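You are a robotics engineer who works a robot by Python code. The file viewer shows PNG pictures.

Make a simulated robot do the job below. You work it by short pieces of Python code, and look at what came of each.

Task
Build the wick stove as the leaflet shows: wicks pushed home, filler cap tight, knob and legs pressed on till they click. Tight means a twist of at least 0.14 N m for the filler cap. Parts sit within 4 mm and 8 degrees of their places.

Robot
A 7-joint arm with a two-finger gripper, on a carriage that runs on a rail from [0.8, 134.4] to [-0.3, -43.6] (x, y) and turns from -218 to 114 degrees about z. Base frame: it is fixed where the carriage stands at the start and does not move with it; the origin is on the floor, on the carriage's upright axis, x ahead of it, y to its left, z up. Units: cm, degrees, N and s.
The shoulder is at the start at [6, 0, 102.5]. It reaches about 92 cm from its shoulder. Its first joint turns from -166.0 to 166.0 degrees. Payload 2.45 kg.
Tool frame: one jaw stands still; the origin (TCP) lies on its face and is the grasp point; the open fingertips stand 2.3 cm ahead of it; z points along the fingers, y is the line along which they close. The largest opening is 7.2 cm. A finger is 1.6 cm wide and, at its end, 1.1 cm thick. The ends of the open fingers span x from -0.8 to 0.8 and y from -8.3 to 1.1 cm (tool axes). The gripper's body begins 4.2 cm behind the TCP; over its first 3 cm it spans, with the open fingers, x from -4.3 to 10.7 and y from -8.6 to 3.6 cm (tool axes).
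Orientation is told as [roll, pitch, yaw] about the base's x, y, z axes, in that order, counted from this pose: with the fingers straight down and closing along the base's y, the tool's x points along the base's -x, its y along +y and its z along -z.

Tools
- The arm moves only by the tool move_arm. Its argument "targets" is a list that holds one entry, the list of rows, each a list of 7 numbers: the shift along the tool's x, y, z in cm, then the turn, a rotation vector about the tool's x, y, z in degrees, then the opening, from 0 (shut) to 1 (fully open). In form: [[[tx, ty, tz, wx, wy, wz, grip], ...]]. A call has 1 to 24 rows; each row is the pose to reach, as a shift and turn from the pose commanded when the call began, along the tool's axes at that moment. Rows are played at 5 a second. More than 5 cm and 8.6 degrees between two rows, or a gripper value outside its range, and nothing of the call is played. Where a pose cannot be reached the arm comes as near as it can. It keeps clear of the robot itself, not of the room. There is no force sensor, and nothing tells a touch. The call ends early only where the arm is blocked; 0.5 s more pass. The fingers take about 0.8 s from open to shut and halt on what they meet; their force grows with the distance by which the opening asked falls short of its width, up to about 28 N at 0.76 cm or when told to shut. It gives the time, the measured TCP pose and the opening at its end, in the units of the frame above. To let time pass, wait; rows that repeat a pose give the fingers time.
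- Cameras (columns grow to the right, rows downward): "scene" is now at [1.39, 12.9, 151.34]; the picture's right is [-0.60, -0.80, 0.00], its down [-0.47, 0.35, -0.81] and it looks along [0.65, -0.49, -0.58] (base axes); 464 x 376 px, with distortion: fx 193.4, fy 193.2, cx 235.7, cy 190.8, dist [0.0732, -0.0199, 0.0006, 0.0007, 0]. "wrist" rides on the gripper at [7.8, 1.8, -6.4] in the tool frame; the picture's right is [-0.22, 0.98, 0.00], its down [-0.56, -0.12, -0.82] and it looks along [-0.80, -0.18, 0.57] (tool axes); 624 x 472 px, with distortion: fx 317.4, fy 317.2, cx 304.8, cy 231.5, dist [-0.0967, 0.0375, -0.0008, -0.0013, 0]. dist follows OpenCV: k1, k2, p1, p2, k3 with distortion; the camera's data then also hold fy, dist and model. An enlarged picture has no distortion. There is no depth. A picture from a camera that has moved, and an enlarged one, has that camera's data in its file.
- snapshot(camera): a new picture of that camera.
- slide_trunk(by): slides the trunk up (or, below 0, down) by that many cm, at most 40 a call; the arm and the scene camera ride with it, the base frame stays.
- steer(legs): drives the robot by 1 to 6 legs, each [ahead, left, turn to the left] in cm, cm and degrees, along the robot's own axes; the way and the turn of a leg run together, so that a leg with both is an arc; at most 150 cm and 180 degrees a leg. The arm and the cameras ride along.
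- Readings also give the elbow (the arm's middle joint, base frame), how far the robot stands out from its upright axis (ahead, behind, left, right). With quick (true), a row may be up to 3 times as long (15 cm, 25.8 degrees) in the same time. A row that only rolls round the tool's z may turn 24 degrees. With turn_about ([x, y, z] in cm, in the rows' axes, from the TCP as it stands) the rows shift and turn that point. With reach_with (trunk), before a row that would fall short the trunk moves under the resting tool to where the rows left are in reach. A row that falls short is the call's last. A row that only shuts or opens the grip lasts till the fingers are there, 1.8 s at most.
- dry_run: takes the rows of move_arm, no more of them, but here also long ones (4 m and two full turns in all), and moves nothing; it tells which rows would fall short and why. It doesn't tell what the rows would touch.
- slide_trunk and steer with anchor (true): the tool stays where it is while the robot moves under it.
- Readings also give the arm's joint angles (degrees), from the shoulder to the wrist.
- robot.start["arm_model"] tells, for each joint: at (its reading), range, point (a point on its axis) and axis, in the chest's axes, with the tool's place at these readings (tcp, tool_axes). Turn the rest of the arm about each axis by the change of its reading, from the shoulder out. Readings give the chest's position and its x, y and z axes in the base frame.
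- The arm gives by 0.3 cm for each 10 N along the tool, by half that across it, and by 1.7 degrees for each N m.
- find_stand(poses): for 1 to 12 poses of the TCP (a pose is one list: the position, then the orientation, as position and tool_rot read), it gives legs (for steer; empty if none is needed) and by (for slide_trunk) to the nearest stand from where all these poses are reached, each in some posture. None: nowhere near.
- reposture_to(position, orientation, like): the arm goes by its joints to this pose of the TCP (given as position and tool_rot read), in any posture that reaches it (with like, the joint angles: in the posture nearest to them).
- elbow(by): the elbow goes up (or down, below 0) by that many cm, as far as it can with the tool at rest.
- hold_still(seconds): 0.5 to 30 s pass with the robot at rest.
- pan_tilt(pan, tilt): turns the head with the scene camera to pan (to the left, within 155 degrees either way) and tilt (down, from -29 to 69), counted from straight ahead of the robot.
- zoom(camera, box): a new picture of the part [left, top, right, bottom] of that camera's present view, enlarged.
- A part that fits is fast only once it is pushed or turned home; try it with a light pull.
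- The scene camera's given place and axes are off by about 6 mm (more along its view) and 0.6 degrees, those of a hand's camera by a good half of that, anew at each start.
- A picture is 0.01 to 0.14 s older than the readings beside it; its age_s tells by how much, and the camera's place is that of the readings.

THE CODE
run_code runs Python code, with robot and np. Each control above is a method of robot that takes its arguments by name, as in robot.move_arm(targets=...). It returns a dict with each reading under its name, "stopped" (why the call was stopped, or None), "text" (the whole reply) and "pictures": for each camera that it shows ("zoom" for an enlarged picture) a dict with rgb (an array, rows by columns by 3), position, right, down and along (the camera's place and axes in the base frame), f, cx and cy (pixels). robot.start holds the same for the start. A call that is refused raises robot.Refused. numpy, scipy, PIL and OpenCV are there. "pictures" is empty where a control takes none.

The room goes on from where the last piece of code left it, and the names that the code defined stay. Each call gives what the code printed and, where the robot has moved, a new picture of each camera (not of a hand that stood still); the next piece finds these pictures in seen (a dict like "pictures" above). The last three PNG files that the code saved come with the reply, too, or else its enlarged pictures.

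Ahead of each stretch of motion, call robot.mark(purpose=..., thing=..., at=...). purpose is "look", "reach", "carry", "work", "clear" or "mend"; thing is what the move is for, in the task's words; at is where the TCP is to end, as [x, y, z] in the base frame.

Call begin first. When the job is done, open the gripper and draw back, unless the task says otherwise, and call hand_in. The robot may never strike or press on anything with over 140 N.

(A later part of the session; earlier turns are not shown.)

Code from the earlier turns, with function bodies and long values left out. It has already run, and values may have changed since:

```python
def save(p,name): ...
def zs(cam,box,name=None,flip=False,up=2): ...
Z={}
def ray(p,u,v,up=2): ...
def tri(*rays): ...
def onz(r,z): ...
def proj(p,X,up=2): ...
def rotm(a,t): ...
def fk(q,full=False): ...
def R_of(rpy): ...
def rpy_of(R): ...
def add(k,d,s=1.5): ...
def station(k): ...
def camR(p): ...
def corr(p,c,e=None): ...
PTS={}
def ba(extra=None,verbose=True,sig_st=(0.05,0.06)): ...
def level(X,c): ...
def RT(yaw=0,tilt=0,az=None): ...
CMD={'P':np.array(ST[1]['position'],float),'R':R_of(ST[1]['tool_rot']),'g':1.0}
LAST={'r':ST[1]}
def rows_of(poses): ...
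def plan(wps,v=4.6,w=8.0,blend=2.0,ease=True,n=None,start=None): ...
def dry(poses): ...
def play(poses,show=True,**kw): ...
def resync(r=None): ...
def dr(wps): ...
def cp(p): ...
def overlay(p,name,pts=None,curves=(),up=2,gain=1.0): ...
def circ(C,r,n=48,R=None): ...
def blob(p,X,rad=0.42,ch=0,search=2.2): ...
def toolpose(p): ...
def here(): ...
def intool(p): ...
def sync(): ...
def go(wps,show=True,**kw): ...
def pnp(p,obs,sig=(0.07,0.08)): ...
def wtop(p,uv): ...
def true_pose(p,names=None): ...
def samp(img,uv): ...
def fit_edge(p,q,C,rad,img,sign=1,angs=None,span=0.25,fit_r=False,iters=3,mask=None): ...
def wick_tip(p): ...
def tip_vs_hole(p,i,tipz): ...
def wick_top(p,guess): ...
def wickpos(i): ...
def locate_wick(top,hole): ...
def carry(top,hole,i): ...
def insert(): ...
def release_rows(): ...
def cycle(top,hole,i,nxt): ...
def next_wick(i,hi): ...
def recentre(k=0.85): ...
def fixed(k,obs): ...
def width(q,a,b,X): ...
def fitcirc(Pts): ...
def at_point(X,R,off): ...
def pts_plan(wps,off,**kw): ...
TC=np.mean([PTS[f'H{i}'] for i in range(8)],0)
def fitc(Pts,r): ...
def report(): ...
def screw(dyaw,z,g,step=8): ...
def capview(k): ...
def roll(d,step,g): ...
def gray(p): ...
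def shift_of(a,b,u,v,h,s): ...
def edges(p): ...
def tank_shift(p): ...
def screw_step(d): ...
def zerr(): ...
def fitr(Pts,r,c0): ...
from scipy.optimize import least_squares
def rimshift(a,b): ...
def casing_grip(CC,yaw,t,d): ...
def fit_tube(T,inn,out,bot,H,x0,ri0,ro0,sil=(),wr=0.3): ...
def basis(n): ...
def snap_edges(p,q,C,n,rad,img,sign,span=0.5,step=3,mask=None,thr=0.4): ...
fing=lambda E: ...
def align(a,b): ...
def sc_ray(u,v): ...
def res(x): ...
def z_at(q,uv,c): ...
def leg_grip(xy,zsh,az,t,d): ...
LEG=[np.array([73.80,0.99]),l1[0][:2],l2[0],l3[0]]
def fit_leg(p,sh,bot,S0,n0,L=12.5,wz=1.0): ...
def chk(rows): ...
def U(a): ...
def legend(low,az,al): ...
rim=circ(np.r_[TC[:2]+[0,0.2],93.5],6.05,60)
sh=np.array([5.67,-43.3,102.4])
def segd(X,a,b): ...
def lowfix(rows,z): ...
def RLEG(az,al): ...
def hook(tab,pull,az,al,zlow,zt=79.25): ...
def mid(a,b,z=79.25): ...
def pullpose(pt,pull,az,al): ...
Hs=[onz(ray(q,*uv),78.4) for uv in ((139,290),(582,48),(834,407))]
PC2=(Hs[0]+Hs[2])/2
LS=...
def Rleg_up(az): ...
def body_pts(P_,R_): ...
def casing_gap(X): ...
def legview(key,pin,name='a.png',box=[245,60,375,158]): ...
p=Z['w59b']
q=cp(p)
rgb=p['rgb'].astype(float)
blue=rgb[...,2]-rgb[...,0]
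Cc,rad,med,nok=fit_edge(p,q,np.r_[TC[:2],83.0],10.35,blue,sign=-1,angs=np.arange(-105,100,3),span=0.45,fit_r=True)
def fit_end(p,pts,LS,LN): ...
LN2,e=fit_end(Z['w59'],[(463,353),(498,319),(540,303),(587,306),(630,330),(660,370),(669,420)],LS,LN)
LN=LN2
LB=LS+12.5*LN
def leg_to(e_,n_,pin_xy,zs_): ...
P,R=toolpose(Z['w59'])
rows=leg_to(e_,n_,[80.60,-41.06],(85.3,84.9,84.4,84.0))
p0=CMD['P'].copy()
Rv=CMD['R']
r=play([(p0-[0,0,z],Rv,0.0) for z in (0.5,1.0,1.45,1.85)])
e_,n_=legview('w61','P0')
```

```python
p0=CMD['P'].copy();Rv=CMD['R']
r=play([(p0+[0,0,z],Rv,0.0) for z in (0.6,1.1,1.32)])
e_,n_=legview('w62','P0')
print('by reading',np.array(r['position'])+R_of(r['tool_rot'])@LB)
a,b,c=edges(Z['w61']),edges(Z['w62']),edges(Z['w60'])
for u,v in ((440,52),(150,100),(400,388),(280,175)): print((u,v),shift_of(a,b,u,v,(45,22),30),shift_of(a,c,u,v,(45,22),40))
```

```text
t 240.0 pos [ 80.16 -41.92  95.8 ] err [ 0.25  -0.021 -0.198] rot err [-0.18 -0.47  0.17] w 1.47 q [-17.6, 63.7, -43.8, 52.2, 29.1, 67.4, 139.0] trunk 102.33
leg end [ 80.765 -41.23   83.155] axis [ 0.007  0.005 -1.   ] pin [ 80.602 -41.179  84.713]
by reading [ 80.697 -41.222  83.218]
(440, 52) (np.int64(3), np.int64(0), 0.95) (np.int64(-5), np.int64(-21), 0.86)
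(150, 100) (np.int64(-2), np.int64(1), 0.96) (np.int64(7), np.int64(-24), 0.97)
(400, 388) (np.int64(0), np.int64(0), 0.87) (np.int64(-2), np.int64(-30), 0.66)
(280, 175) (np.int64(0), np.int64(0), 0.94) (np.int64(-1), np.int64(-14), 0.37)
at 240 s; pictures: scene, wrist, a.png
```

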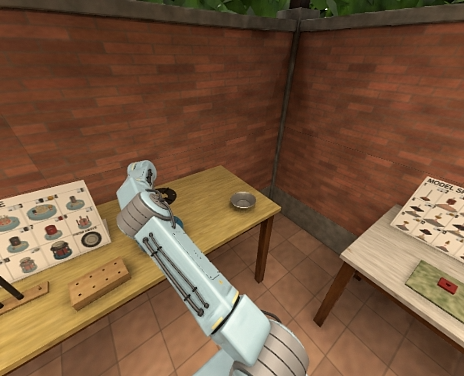

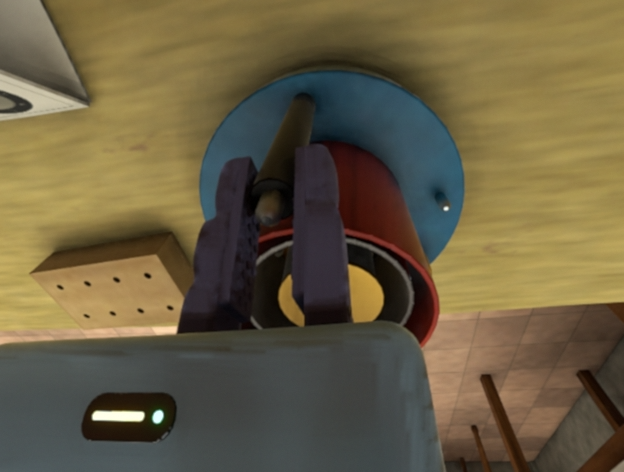

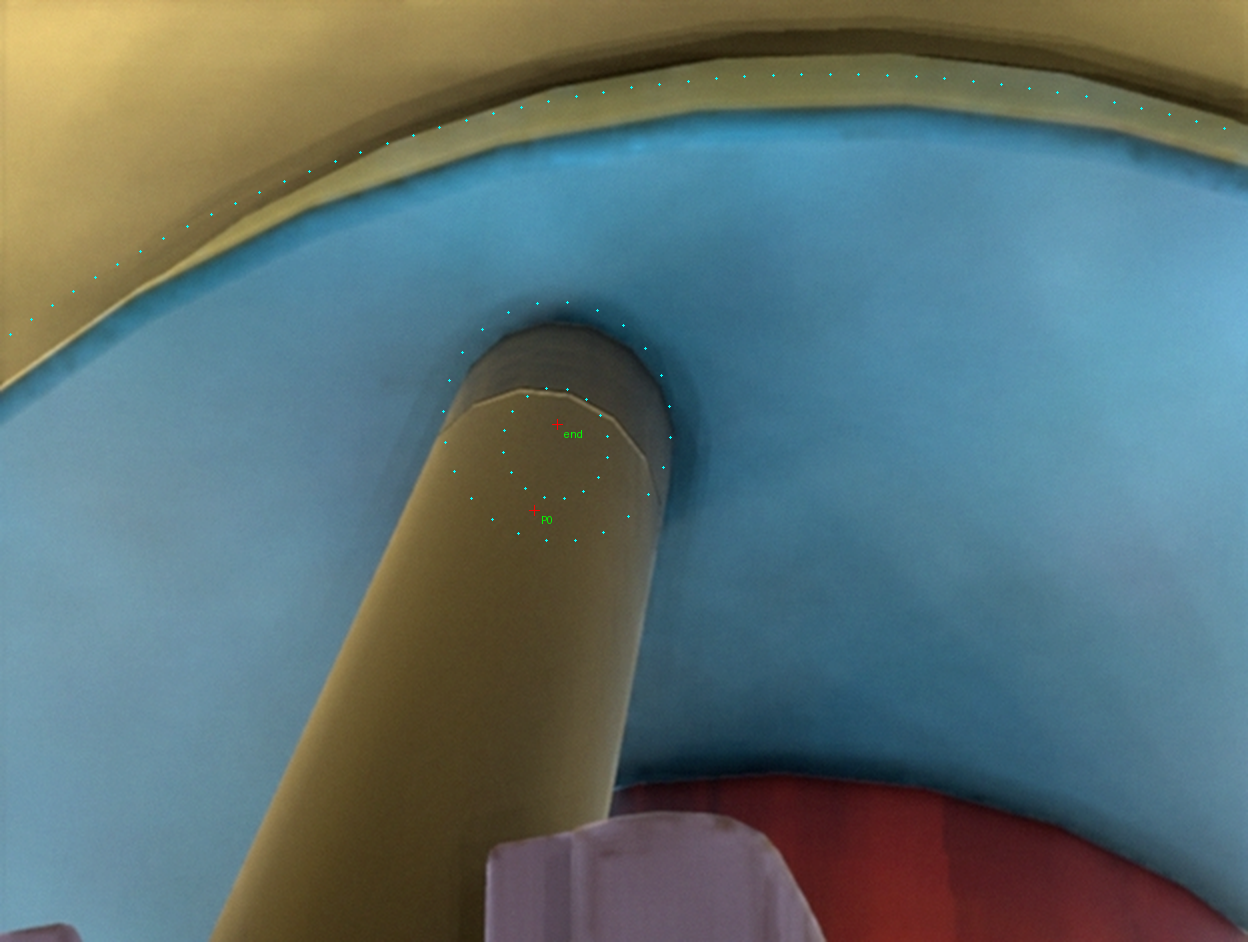

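```python
LEG=[LEG[0],np.array([73.89,5.96]),np.array([73.99,10.95]),np.array([74.08,15.94])]
def leg_grip2(xy,zsh,az,t,z0,h):
    """the leg's axis crosses the pad's middle line at tool z0, h under the shoulder"""
    R=RT(az-180,t,az);return np.r_[xy[:2],zsh-h]-R@np.array([0,0.04-0.79+0.08,z0]),R
gL,RL=leg_grip2(LEG[1],91.78,35,45,1.3,1.25);print(gL)
p0=CMD['P']-[0,0,0.28];Rv=CMD['R'];yt=Rv[:,1]
robot.mark(purpose='clear',thing='leg',at=[round(float(v),1) for v in p0+[-1,0,4.8]])
r=play([(p0,Rv,0.38),(p0+0.25*yt+[0,0,0.5],Rv,0.42),(p0+0.4*yt+[-0.3,0,2.4],Rv,0.45),(p0+0.4*yt+[-1,0,4.8],Rv,0.45)])
robot.mark(purpose='reach',thing='leg',at=[round(float(v),1) for v in gL])
pre=gL+0.7*RL[:,1]-[0.2,0,0]
rows=plan([((75,-18,100),RT(-160,33,20),0.45),(pre+[-1.3,-1.0,4.6],RL,0.45),(pre+[-0.3,-0.2,1.5],RL,0.45),(pre,RL,0.45)],v=4.3,blend=1.3)
chk(rows);rr=dry(rows)
if 'every' in rr['text']:
    r=play(rows)
    Z['w63']=zs('wrist',[205,110,335,230]);P,R=toolpose(Z['w63'])
    overlay(Z['w63'],'a.png',pts={},gain=1.5,curves=[circ(np.r_[l,z],0.79,24) for l in LEG for z in (91.78,79.3)]+[circ(np.r_[l,92.98],0.17,12) for l in LEG])
    Z['s63']=zs('scene',[128,180,195,255]);overlay(Z['s63'],'b.png',up=3,gain=1.4,pts={},curves=[circ(PTS['P0']*[1,1,0]+[0,0,95.5],0.79,24),circ(PTS['P0']*[1,1,0]+[0,0,96.7],0.17,8),circ([72.1,-41.48,93.47],6.05,90)])
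```

```text
[73.521  4.884 91.449]
t 241.3 pos [ 78.92 -42.21 100.54] err [-0.004  0.089  0.023] rot err [ 0.09 -0.26  0.17] w 3.22 q [-18.1, 59.4, -44.9, 53.1, 25.9, 71.9, 137.7] trunk 102.34
max step 4.28 3.91
wrist dist [68.3, 67.5, 66.5, 65.8, 65.3, 65.1, 65.1, 65.4, 65.9, 66.7, 67.7, 69.0, 69.8, 70.1]
every row is in reach
t 244.5 pos [73.9   4.12 91.63] err [ 0.177 -0.191  0.181] rot err [ 0.17 -0.   -0.16] w 3.22 q [-46.6, 71.0, -33.2, 46.0, 47.0, 31.6, 142.9] trunk 102.36
at 244 s; pictures: scene, wrist, a.png, b.png
```

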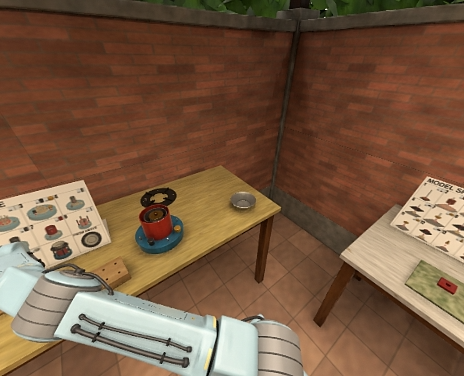

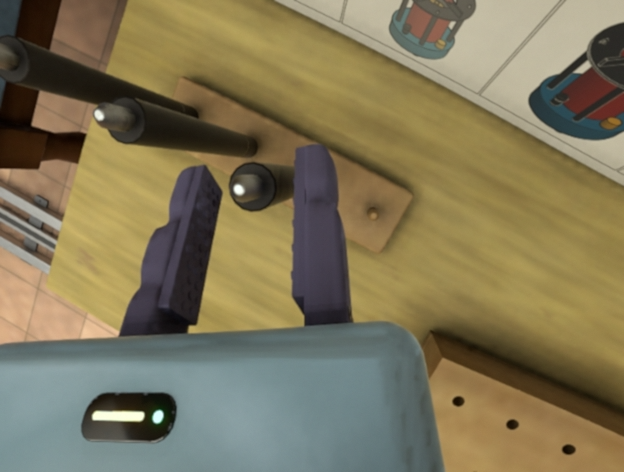

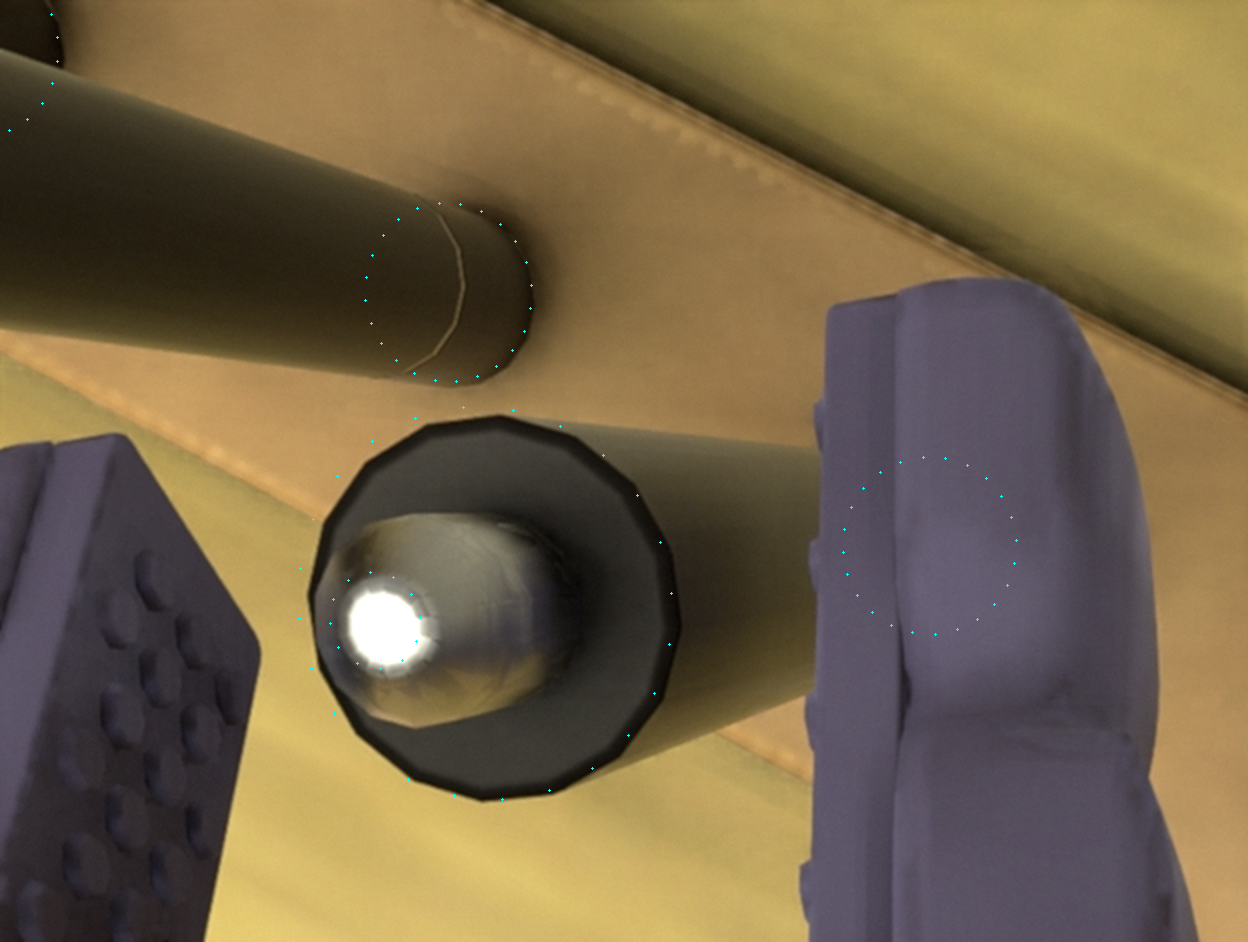

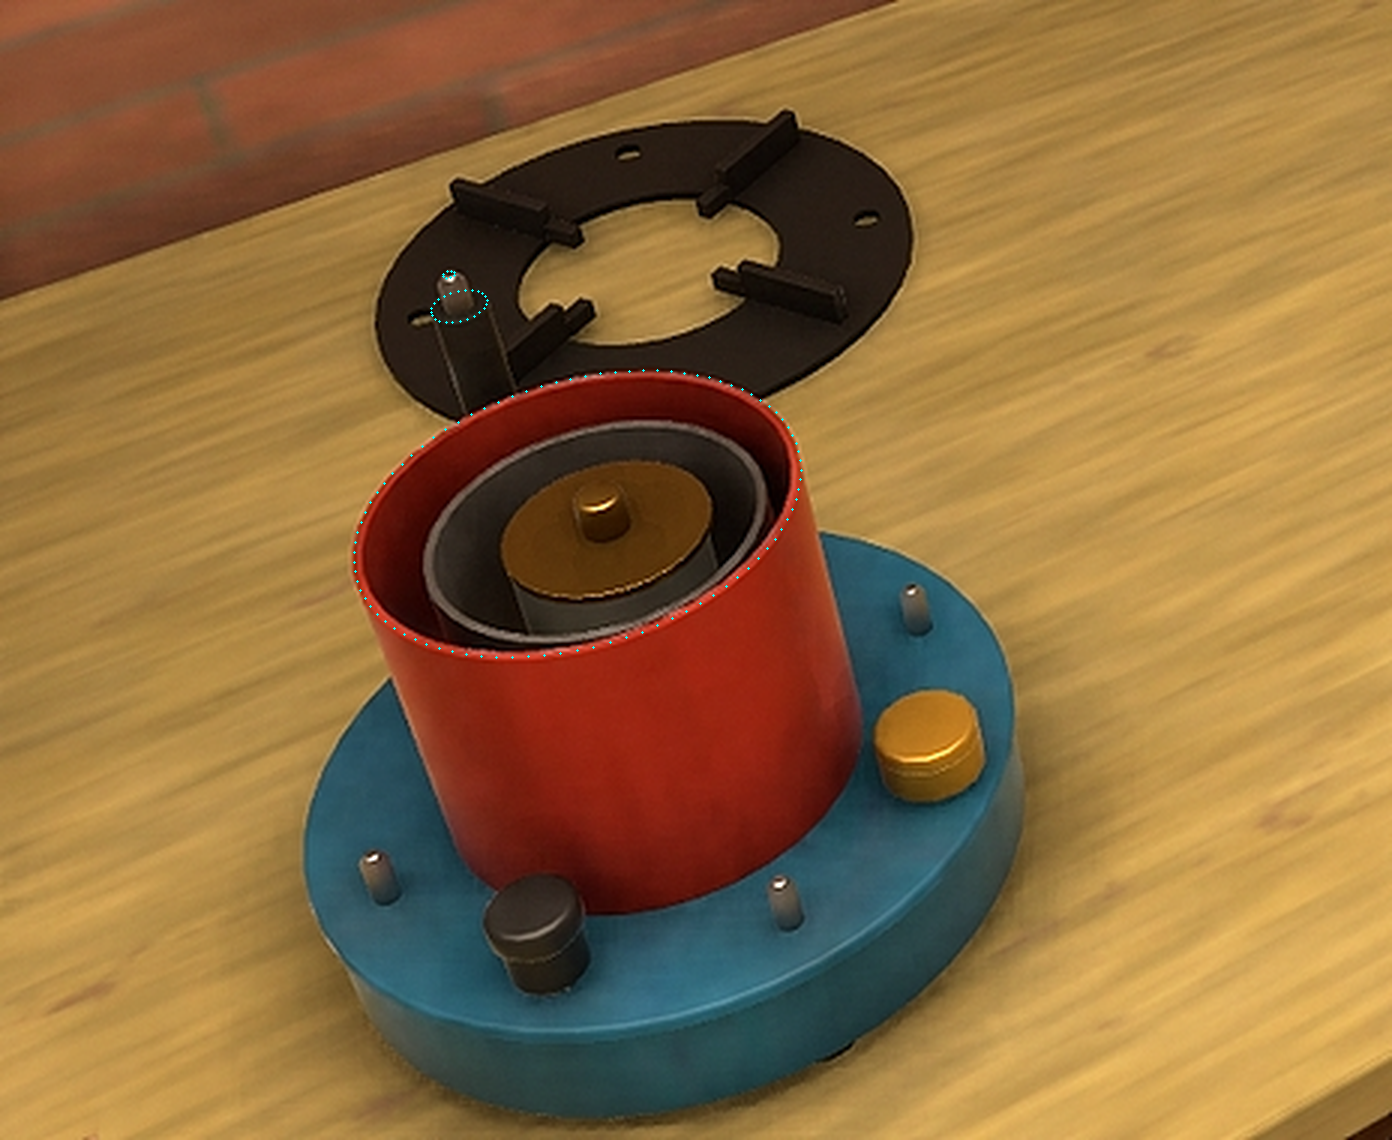

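```python
q=cp(Z['w63']);P,R=toolpose(Z['w63'])
c,e=fitcirc([onz(ray(q,*uv),91.78) for uv in [(497,415),(565,434),(630,480),(668,545),(681,625),(660,695),(620,757),(555,795),(482,801),(415,780),(352,735),(308,600),(322,520),(362,460),(425,425)]]);print(c,e)
gL,_=leg_grip2(c[:2],91.78,35,45,1.3,1.25);dP=gL-P;print('shift',dP,R.T@dP)
g0=CMD['P']+dP
r=play([(CMD['P']+0.5*dP,RL,0.38),(g0,RL,0.28),(g0,RL,0.0),(g0,RL,0.0)])
Z['w64']=zs('wrist',[235,130,335,230],'a.png');P4,R4=toolpose(Z['w64']);print(R4.T@(np.r_[c[:2],91.78]-P4),R4.T@[0,0,-1])
```

```text
[73.886  5.925  0.785] 0.012876838255477252
shift [-0.237  0.49  -0.064] [ 0.014 -0.538  0.106]
t 246.1 pos [73.66  4.7  91.57] err [ 0.175 -0.101  0.185] rot err [ 0.17 -0.   -0.16] w 1.4 q [-47.1, 71.3, -33.8, 45.5, 46.8, 31.9, 143.8] trunk 102.35
[ 0.728 -0.706  0.394] [-0.708  0.     0.706]
at 246 s; pictures: scene, wrist, a.png
```

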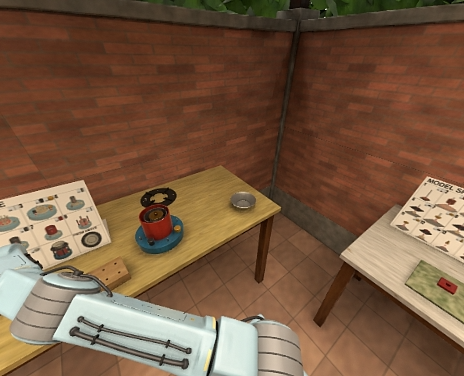

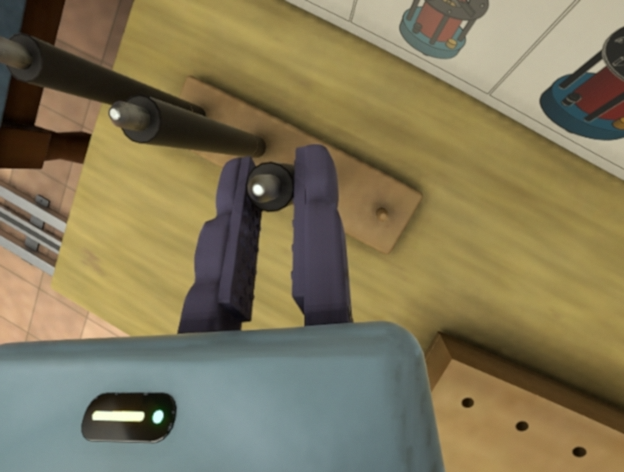

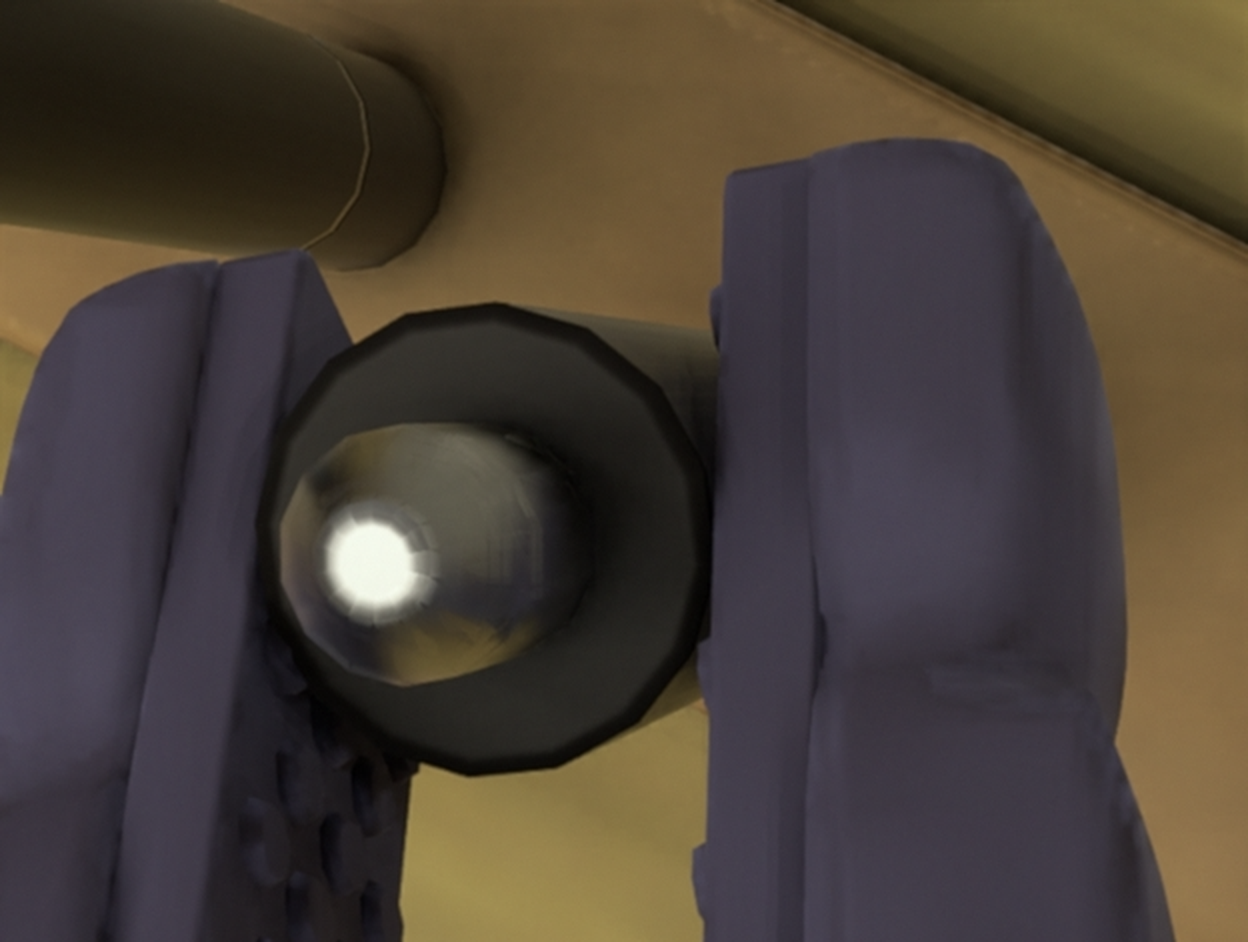

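```python
def fit_top(p,sh,top,S0,n0,wz=0.3):
    T=intool(p);e1,e2=basis(n0)
    def un(x): n=n0+x[3]*e1+x[4]*e2;return n/np.linalg.norm(n)
    def res(x):
        n=un(x);C_=x[:3];o=[np.linalg.norm(a+d*((C_-a)@n)/(d@n)-C_)-0.795 for a,d in (ray(T,*uv) for uv in sh)]
        a,d=ray(T,*top);X=C_-1.2*n-a;X=X-(X@d)*d
        return np.array(o+list(3*X)+[wz*(C_-S0)@n0])
    s=least_squares(res,np.r_[S0,0,0]);return s.x[:3],un(s.x),np.abs(s.fun).max()
S0=R4.T@(np.r_[c[:2],91.78]-P4);n0=R4.T@[0,0,-1]
print(fit_top(Z['w64'],[(495,302),(588,329),(662,388),(704,465),(712,560),(688,655),(640,724),(558,769),(468,777),(385,752),(312,700),(268,620),(256,530),(279,432),(332,358),(408,313)],(371,562),S0,n0))
LS1,_,_=fit_top(Z['w64'],[(495,302),(588,329),(662,388),(704,465),(712,560),(688,655),(640,724),(558,769),(468,777),(385,752),(312,700),(268,620),(256,530),(279,432),(332,358),(408,313)],(371,562),S0,n0)
LS=LS1;LN=n0.copy();LB=LS+12.55*LN;TL=np.degrees(np.arctan2(-LN[0],LN[2]));print(LS,LN,LB,TL,'end now',P4+R4@LB)
Z['s64']=zs('scene',[135,180,180,217]);overlay(Z['s64'],'b.png',gain=1.6,pts={'tab':np.r_[PC2[:2],79.25]+3.38*U(211),'Q1':Hs[0],'Q4':Hs[1],'Q3':Hs[2]})
```

```text
(array([ 0.799, -0.664,  0.489]), array([-0.711,  0.008,  0.704]), np.float64(0.013554668178020424))
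[ 0.799 -0.664  0.489] [-0.708  0.     0.706] [-8.09  -0.661  9.348] 45.09525162059882 end now [74.006  5.957 79.213]
at 246 s; pictures: b.png
```

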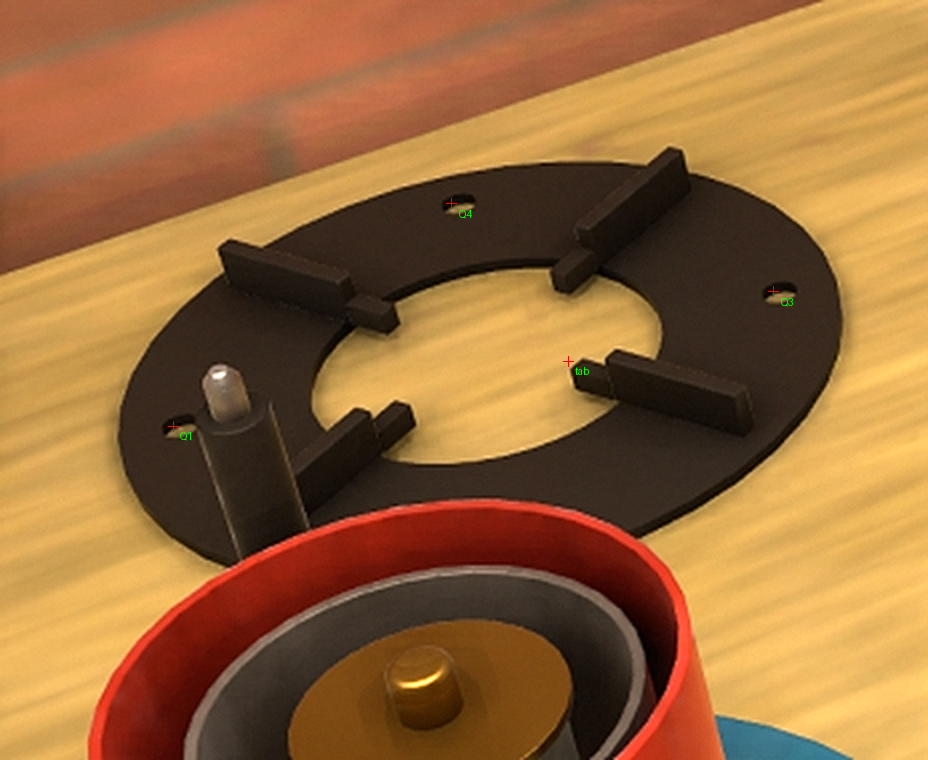

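```python
TAB=np.array([100.15,-53.0,79.25]);RD=211.0;sh2=sh-[0,0,8]
for az,al in ((10,28),(10,29),(10,30),(9,28)):
    B_,R_=hook(TAB-0.4*U(RD),RD,az,al,78.2);P_=B_-R_@LB;W=P_-18.2*R_[:,2]
    print(az,al,B_.round(2),P_.round(1),W.round(1),np.linalg.norm(W-sh2).round(2),segd(rim,sh2,W).round(1),segd(rim,P_,W).round(1))
p0=CMD['P'].copy();b0=p0+RL@LB;stop=np.array([91,-58,92.5]);Rs=RLEG(8,20)
rows=[(p0+[0,0,z],RL,0.0) for z in (0.3,1.1,2.3)]
rows+=pts_plan([(b0+[-0.6,-0.8,5.3],RL),((71,-12,93),RLEG(22,0)),((71.5,-35,96.5),RLEG(10,0)),((78,-55,95.5),RLEG(6,8)),(stop,Rs)],LB,v=4.6,blend=2.5,start=(b0+[0,0,2.3],RL,0.0))
print(len(rows));chk(rows)
legP0=np.array([PTS['P0']*[1,1,0]+[0,0,z] for z in np.arange(84,97,0.5)])
print('leg to P0 leg',min(segd(legP0,P_+R_@LB,P_+R_@LS) for P_,R_,g in rows).round(1),'leg to casing',min(casing_gap(P_+R_@LB) for P_,R_,g in rows).round(1))
print('body after sinking',casing_gap(body_pts(rows[-1][0]-[0,0,8],Rs)).round(1))
rr=dry(rows[::2]+rows[-1:])
```

```text
10 28 [101.64 -52.33  78.57] [ 95.3 -54.1  89. ] [ 78.1 -57.2  94.3] 73.76 8.3 10.8
10 29 [101.66 -52.33  78.58] [ 95.1 -54.2  88.9] [ 77.9 -57.2  93.9] 73.52 8.3 10.7
10 30 [101.67 -52.33  78.6 ] [ 94.9 -54.2  88.8] [ 77.6 -57.2  93.5] 73.3 8.4 10.6
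9 28 [101.64 -52.34  78.57] [ 95.2 -54.   89. ] [ 78.  -56.8  94.3] 73.6 7.9 10.4
23
max step 4.45 3.97
wrist dist [70.3, 70.3, 70.3, 70.0, 68.8, 66.5, 64.4, 62.4, 60.7, 59.2, 58.0, 57.1, 56.4, 56.1, 56.1, 56.4, 57.1, 58.1, 59.6, 61.8, 64.4, 66.3, 67.2]
leg to P0 leg 6.8 leg to casing 2.4
body after sinking 5.1
every row is in reach
at 246 s; pictures: scene, wrist
```

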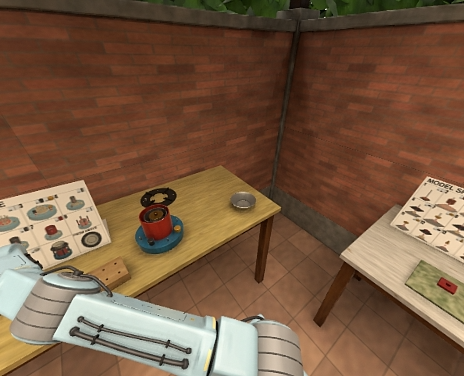

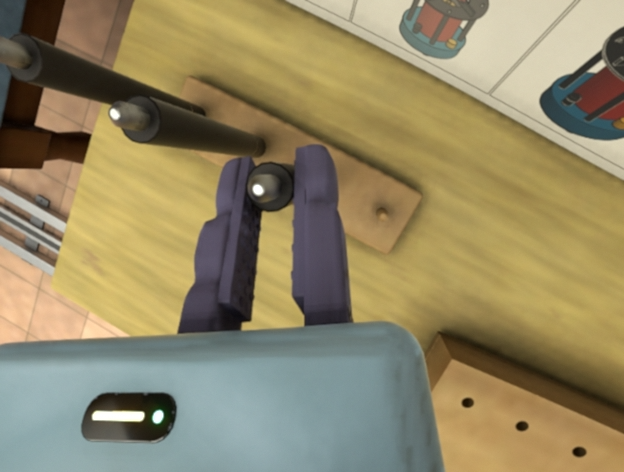

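```python
AZ,AL=10,31
hin,Rh=hook(TAB-0.45*U(RD)-[0.12,0.12,0],RD,AZ,AL,78.2)
robot.mark(purpose='mend',thing='top plate (hook its tab with the second leg)',at=[round(float(v),1) for v in hin-Rh@LB])
r=play(rows)
Pc=CMD['P'].copy();z0=r['chest position'][2]
r=robot.slide_trunk(by=-8);print(r['text'][:400]);LAST['r']=r
dz=r['chest position'][2]-z0;print(dz,np.array(r['position'])-Pc)
CMD['P']=Pc+[0,0,-8.0]
rows=pts_plan([(hin+[-2.0,-1.0,4.0],RLEG(10,29)),(hin+[0,0,2.2],Rh),(hin+[0,0,0.4],Rh)],LB,v=3.2,blend=1.0)+[(hin-Rh@LB,Rh,0.0)]
chk(rows);print([np.round(P_+R_@LB,1).tolist() for P_,R_,g in rows]);rr=dry(rows)
Z['w65']=zs('wrist',[235,130,335,230],'a.png')
```

```text
t 251.3 pos [ 86.24 -59.4  104.03] err [ 0.171 -0.04   0.256] rot err [-0.1   0.08  0.02] w 1.4 q [9.8, 56.5, -12.5, 59.3, 86.1, 31.7, 76.1] trunk 102.45
time_s: 252.9
position: [86.32, -59.28, 96.01]
tool_rot: [0.2, 65.0, -171.7]
gripper_width: 1.4
joint angles: [9.6, 56.5, -12.7, 59.2, 86.1, 31.8, 76.3]
elbow: [40.84, -50.62, 113.57]
trunk travel left (down, up): [-42.8, 16.2]
robot x, y, heading: [-0.38, -43.08, -0.7]
stands out: [89.2, 22.8, 198.8, 22.9]
chest position: [-0.27, -43.31, 94.41]
chest axes: [[0.9999, -0.0107, -0.0001], [0.0107, 0.
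-8.040000000000006 [ 0.251  0.08  -7.764]
max step 2.65 2.71
wrist dist [67.6, 68.4, 69.7, 71.1, 72.5, 72.9, 72.9, 73.0]
[[91.8, -57.6, 84.3], [93.5, -56.7, 83.9], [96.1, -55.3, 83.4], [98.6, -54.0, 82.8], [100.8, -52.8, 81.5], [101.6, -52.4, 80.0], [101.6, -52.4, 79.0], [101.6, -52.4, 78.6]]
every row is in reach
at 253 s; pictures: scene, wrist, a.png
```

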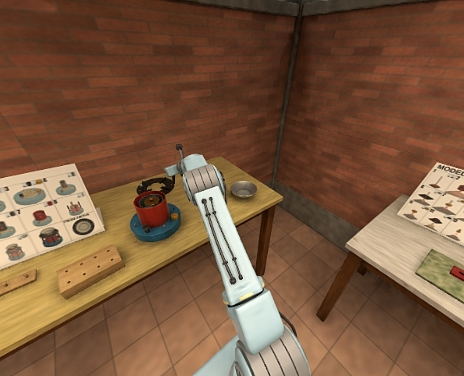

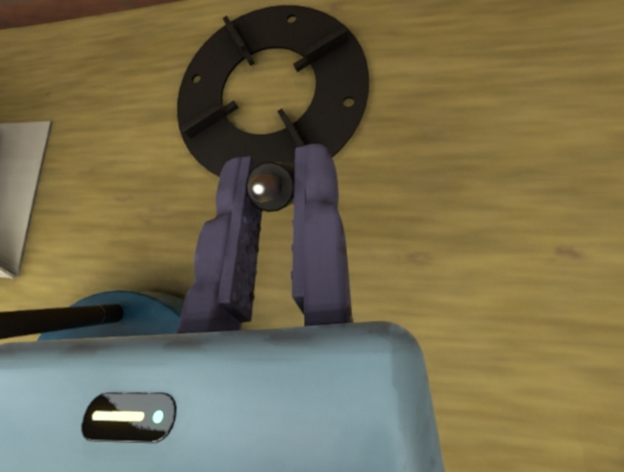

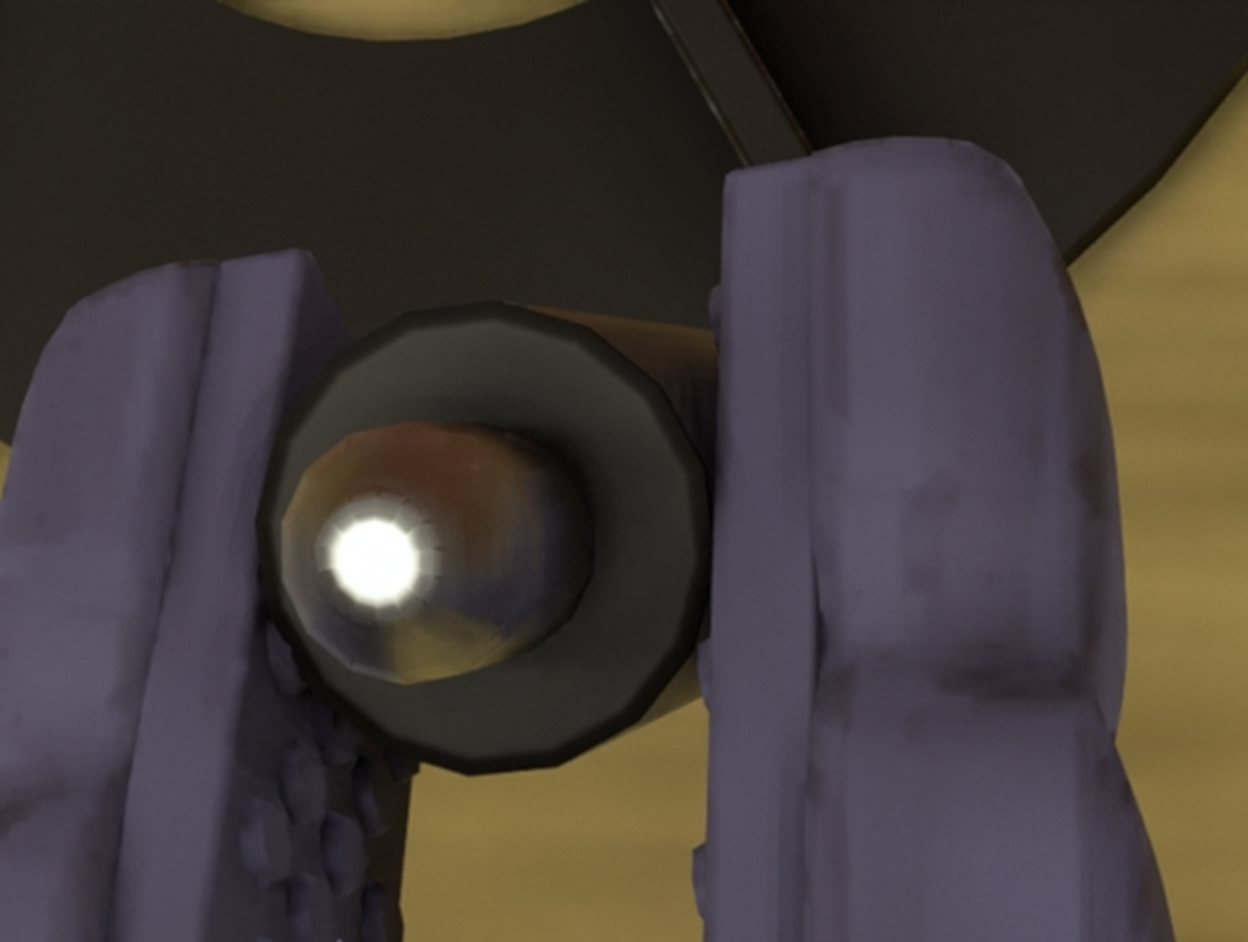

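```python
Z['w65p']=zs('wrist',[205,35,335,150]);q=cp(Z['w65p'])
overlay(Z['w65p'],'b.png',gain=2.0,pts={'tab':TAB,'rib':TAB+1.2*U(RD)+[0,0,0.75],'t31':TAB-6.76*U(RD)})
r=play(rows)
Z['w66']=zs('wrist',[200,70,420,236]);P,R=toolpose(Z['w66']);e_=P+R@LB;n_=R@LN;print('leg end',e_,hin,'lowest z',e_[2]-0.79*np.hypot(*n_[:2]))
overlay(Z['w66'],'a.png',pts={'end':e_,'tab':TAB},gain=1.8,curves=[circ((TAB-3.38*U(RD))*[1,1,0]+[0,0,78.4],5.0,60)])
```

```text
t 255.0 pos [ 94.96 -54.24  88.9 ] err [0.251 0.075 0.194] rot err [0.08 0.11 0.09] w 1.4 q [8.5, 81.8, -11.3, 21.0, 88.0, 26.3, 84.8] trunk 94.42
leg end [101.911 -52.206  78.802] [101.616 -52.426  78.607] lowest z 78.39594547863135
at 255 s; pictures: scene, wrist, b.png, a.png
```

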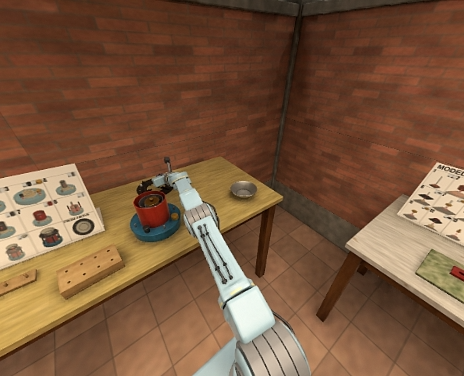

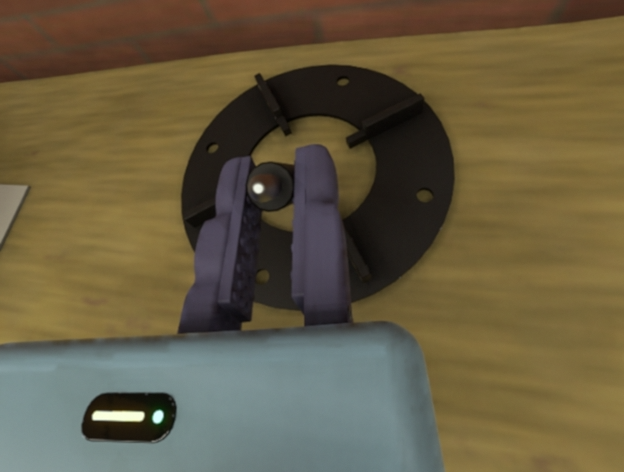

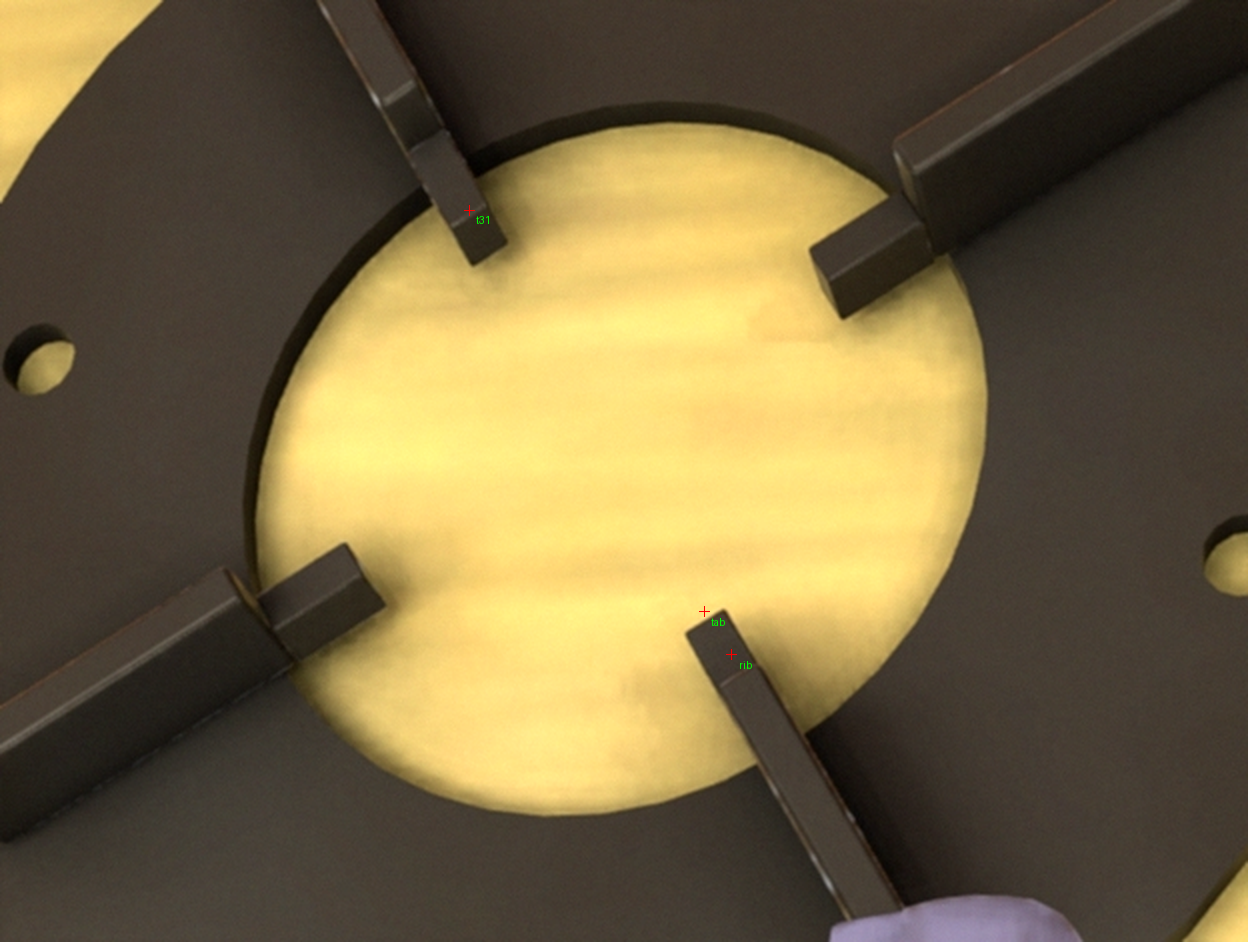

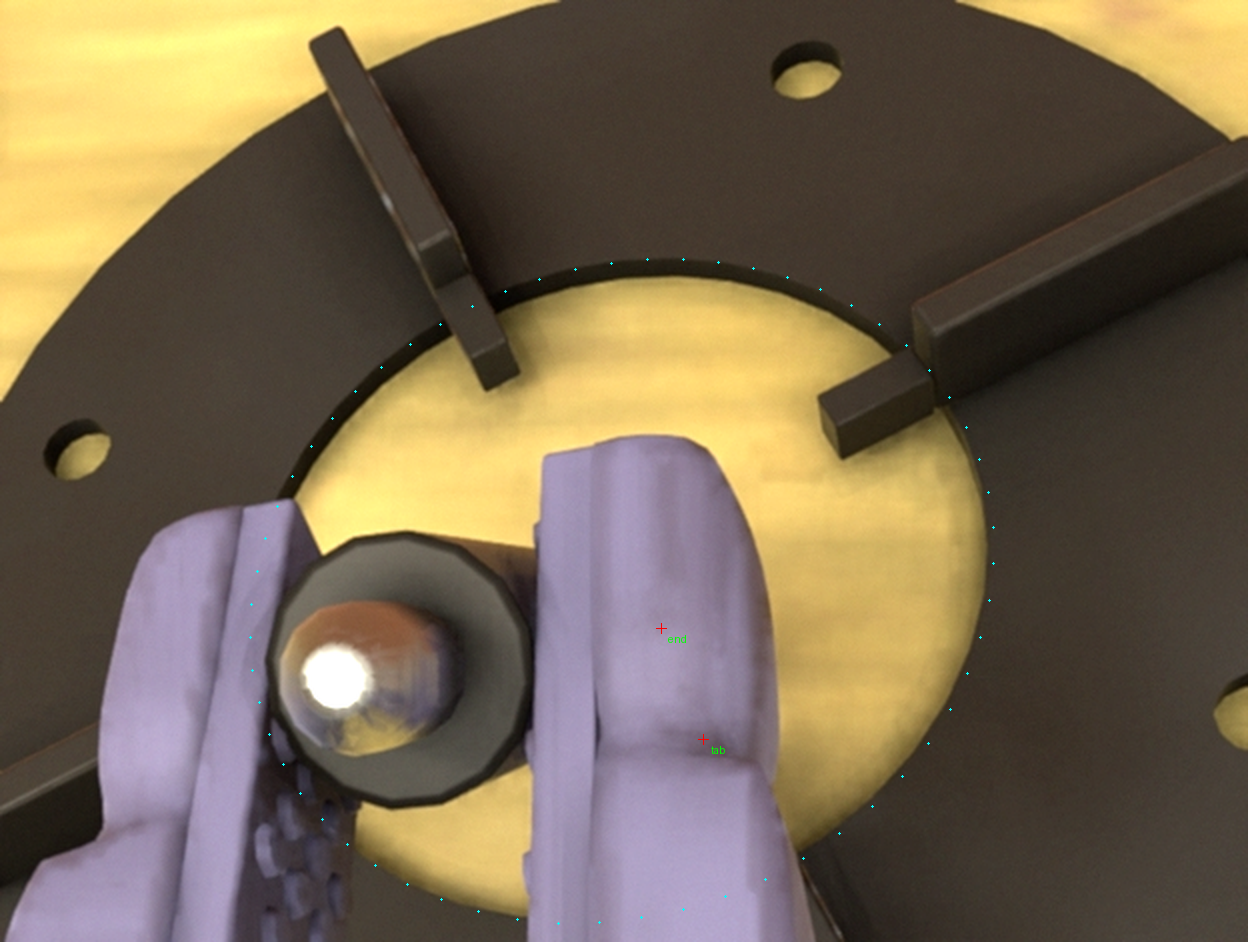

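```python
q=cp(Z['w66'])
t31=mid((473,357),(505,339));t301=mid((819,397),(835,425));Cc=(t31+3.38*U(211)+t301+3.38*U(121))/2;tab=Cc+3.38*U(211);print(t31+3.38*U(211),t301+3.38*U(121),tab)
low=e_[2]-0.79*np.hypot(*n_[:2]);hc,_=hook(tab,RD,AZ,AL,low);d_=hc-e_;print('to contact: along',d_@U(RD),'lateral',d_@U(RD+90))
bc=CMD['P']+CMD['R']@LB;TAB0=tab+(bc-e_)*[1,1,0];ZLc=78.08
robot.mark(purpose='work',thing='top plate (draw it within reach)',at=[74.0,-72.3,90.0])
rows=[pullpose(TAB0+s*U(RD),RD,AZ,al) for s,al in ((-0.35,29.8),(0.0,28.6),(0.4,27.3),(0.9,25.9),(1.6,24.0),(2.5,21.6),(3.5,19.2),(4.4,17.1),(5.0,15.8))]
chk(rows);rr=dry(rows)
if 'every' in rr['text']:
    r=play(rows)
    Z['w67']=zs('wrist',[200,70,420,236]);P,R=toolpose(Z['w67']);e_=P+R@LB;n_=R@LN;print('leg end',e_,'lowest z',e_[2]-0.79*np.hypot(*n_[:2]))
    overlay(Z['w67'],'a.png',pts={'end':e_},gain=1.8,curves=[circ(Cc*[1,1,0]+[0,0,78.4]+5*U(RD),5.0,60)])
```

```text
[103.075 -51.196  79.25 ] [103.042 -51.225  79.25 ] [100.161 -52.951  79.25 ]
to contact: along 0.7266758315424634 lateral -0.08270197397736781
max step 0.65 2.4
wrist dist [73.1, 73.1, 73.1, 73.0, 73.0, 73.0, 73.0, 73.0, 73.0]
every row is in reach
t 257.7 pos [ 92.69 -56.71  90.14] err [ 0.186 -0.028  0.23 ] rot err [-0.06 -0.22 -0.07] w 1.4 q [7.5, 78.6, -30.3, 20.5, 65.9, 40.6, 114.1] trunk 94.42
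leg end [ 96.773 -55.205  78.46 ] lowest z 78.2422015948934
at 258 s; pictures: scene, wrist, a.png
```

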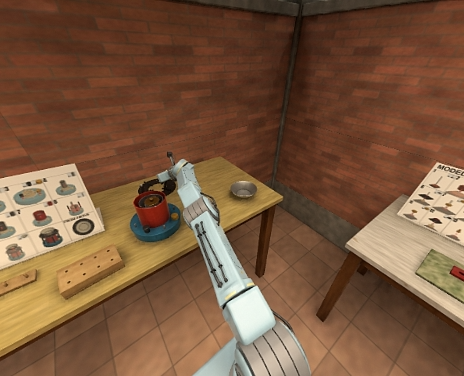

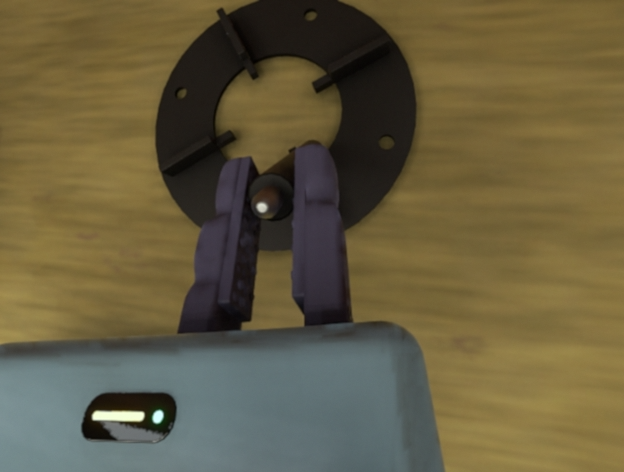

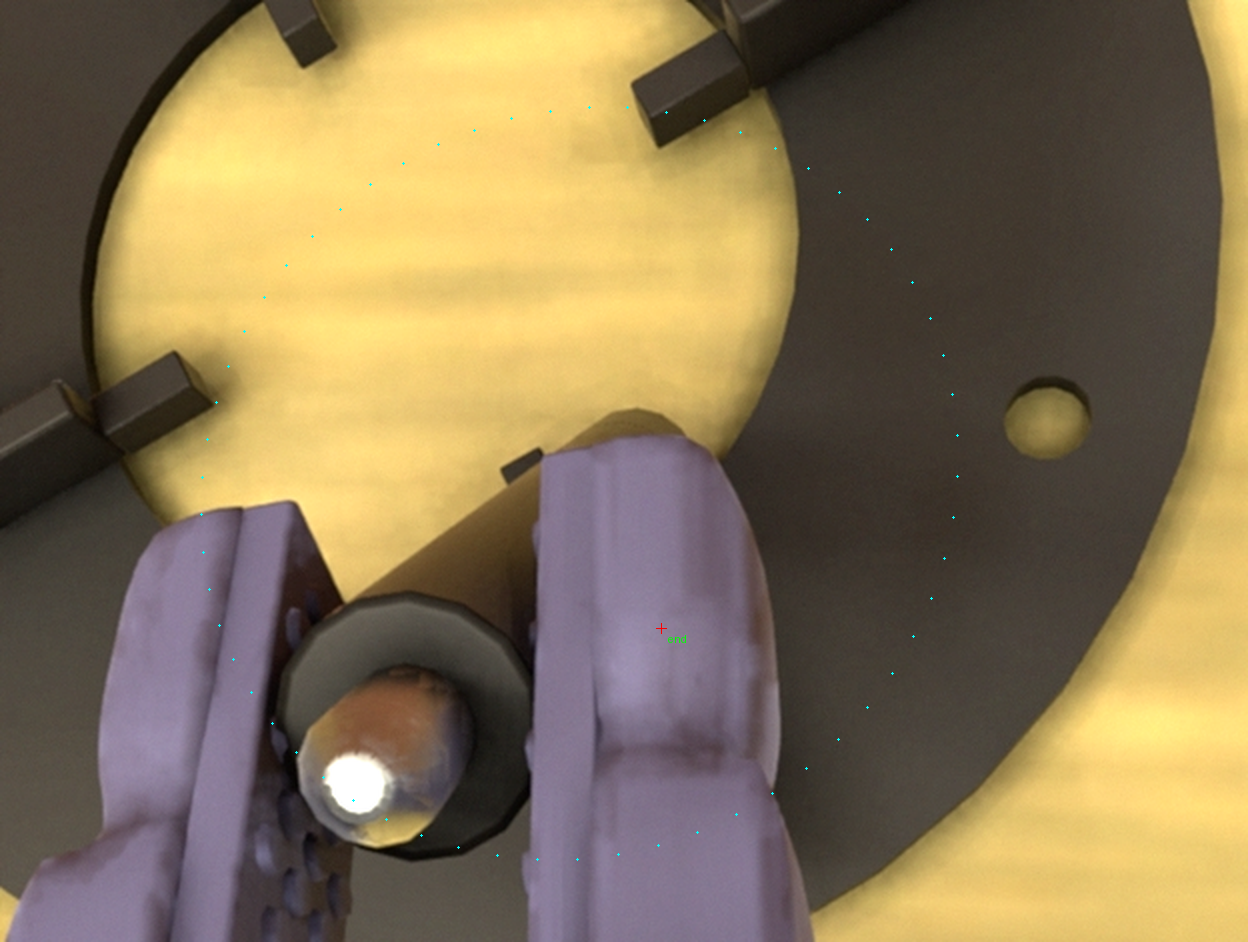

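```python
q=cp(Z['w67'])
t121=mid((176,352),(193,385));t301=mid((632,86),(648,114));t31=mid((286,38),(320,20));t211=mid((501,470),(541,448));Cc=(t121+t301+t31+t211)/4
print(t121,t301,t31,t211,'centre',Cc,'dir',np.degrees(np.arctan2(*(t211-t31)[1::-1]))%360,np.degrees(np.arctan2(*(t301-t121)[1::-1]))%360)
Z['w67b']=zs('wrist',[235,130,335,230],'a.png')
Z['s67']=zs('scene',[130,165,195,215],'b.png')
```

```text
[ 99.936 -48.803  79.25 ] [103.347 -54.638  79.25 ] [104.534 -50.055  79.25 ] [ 98.702 -53.425  79.25 ] centre [101.63 -51.73  79.25] dir 210.0156006406481 300.308086359857
at 258 s; pictures: a.png, b.png
```

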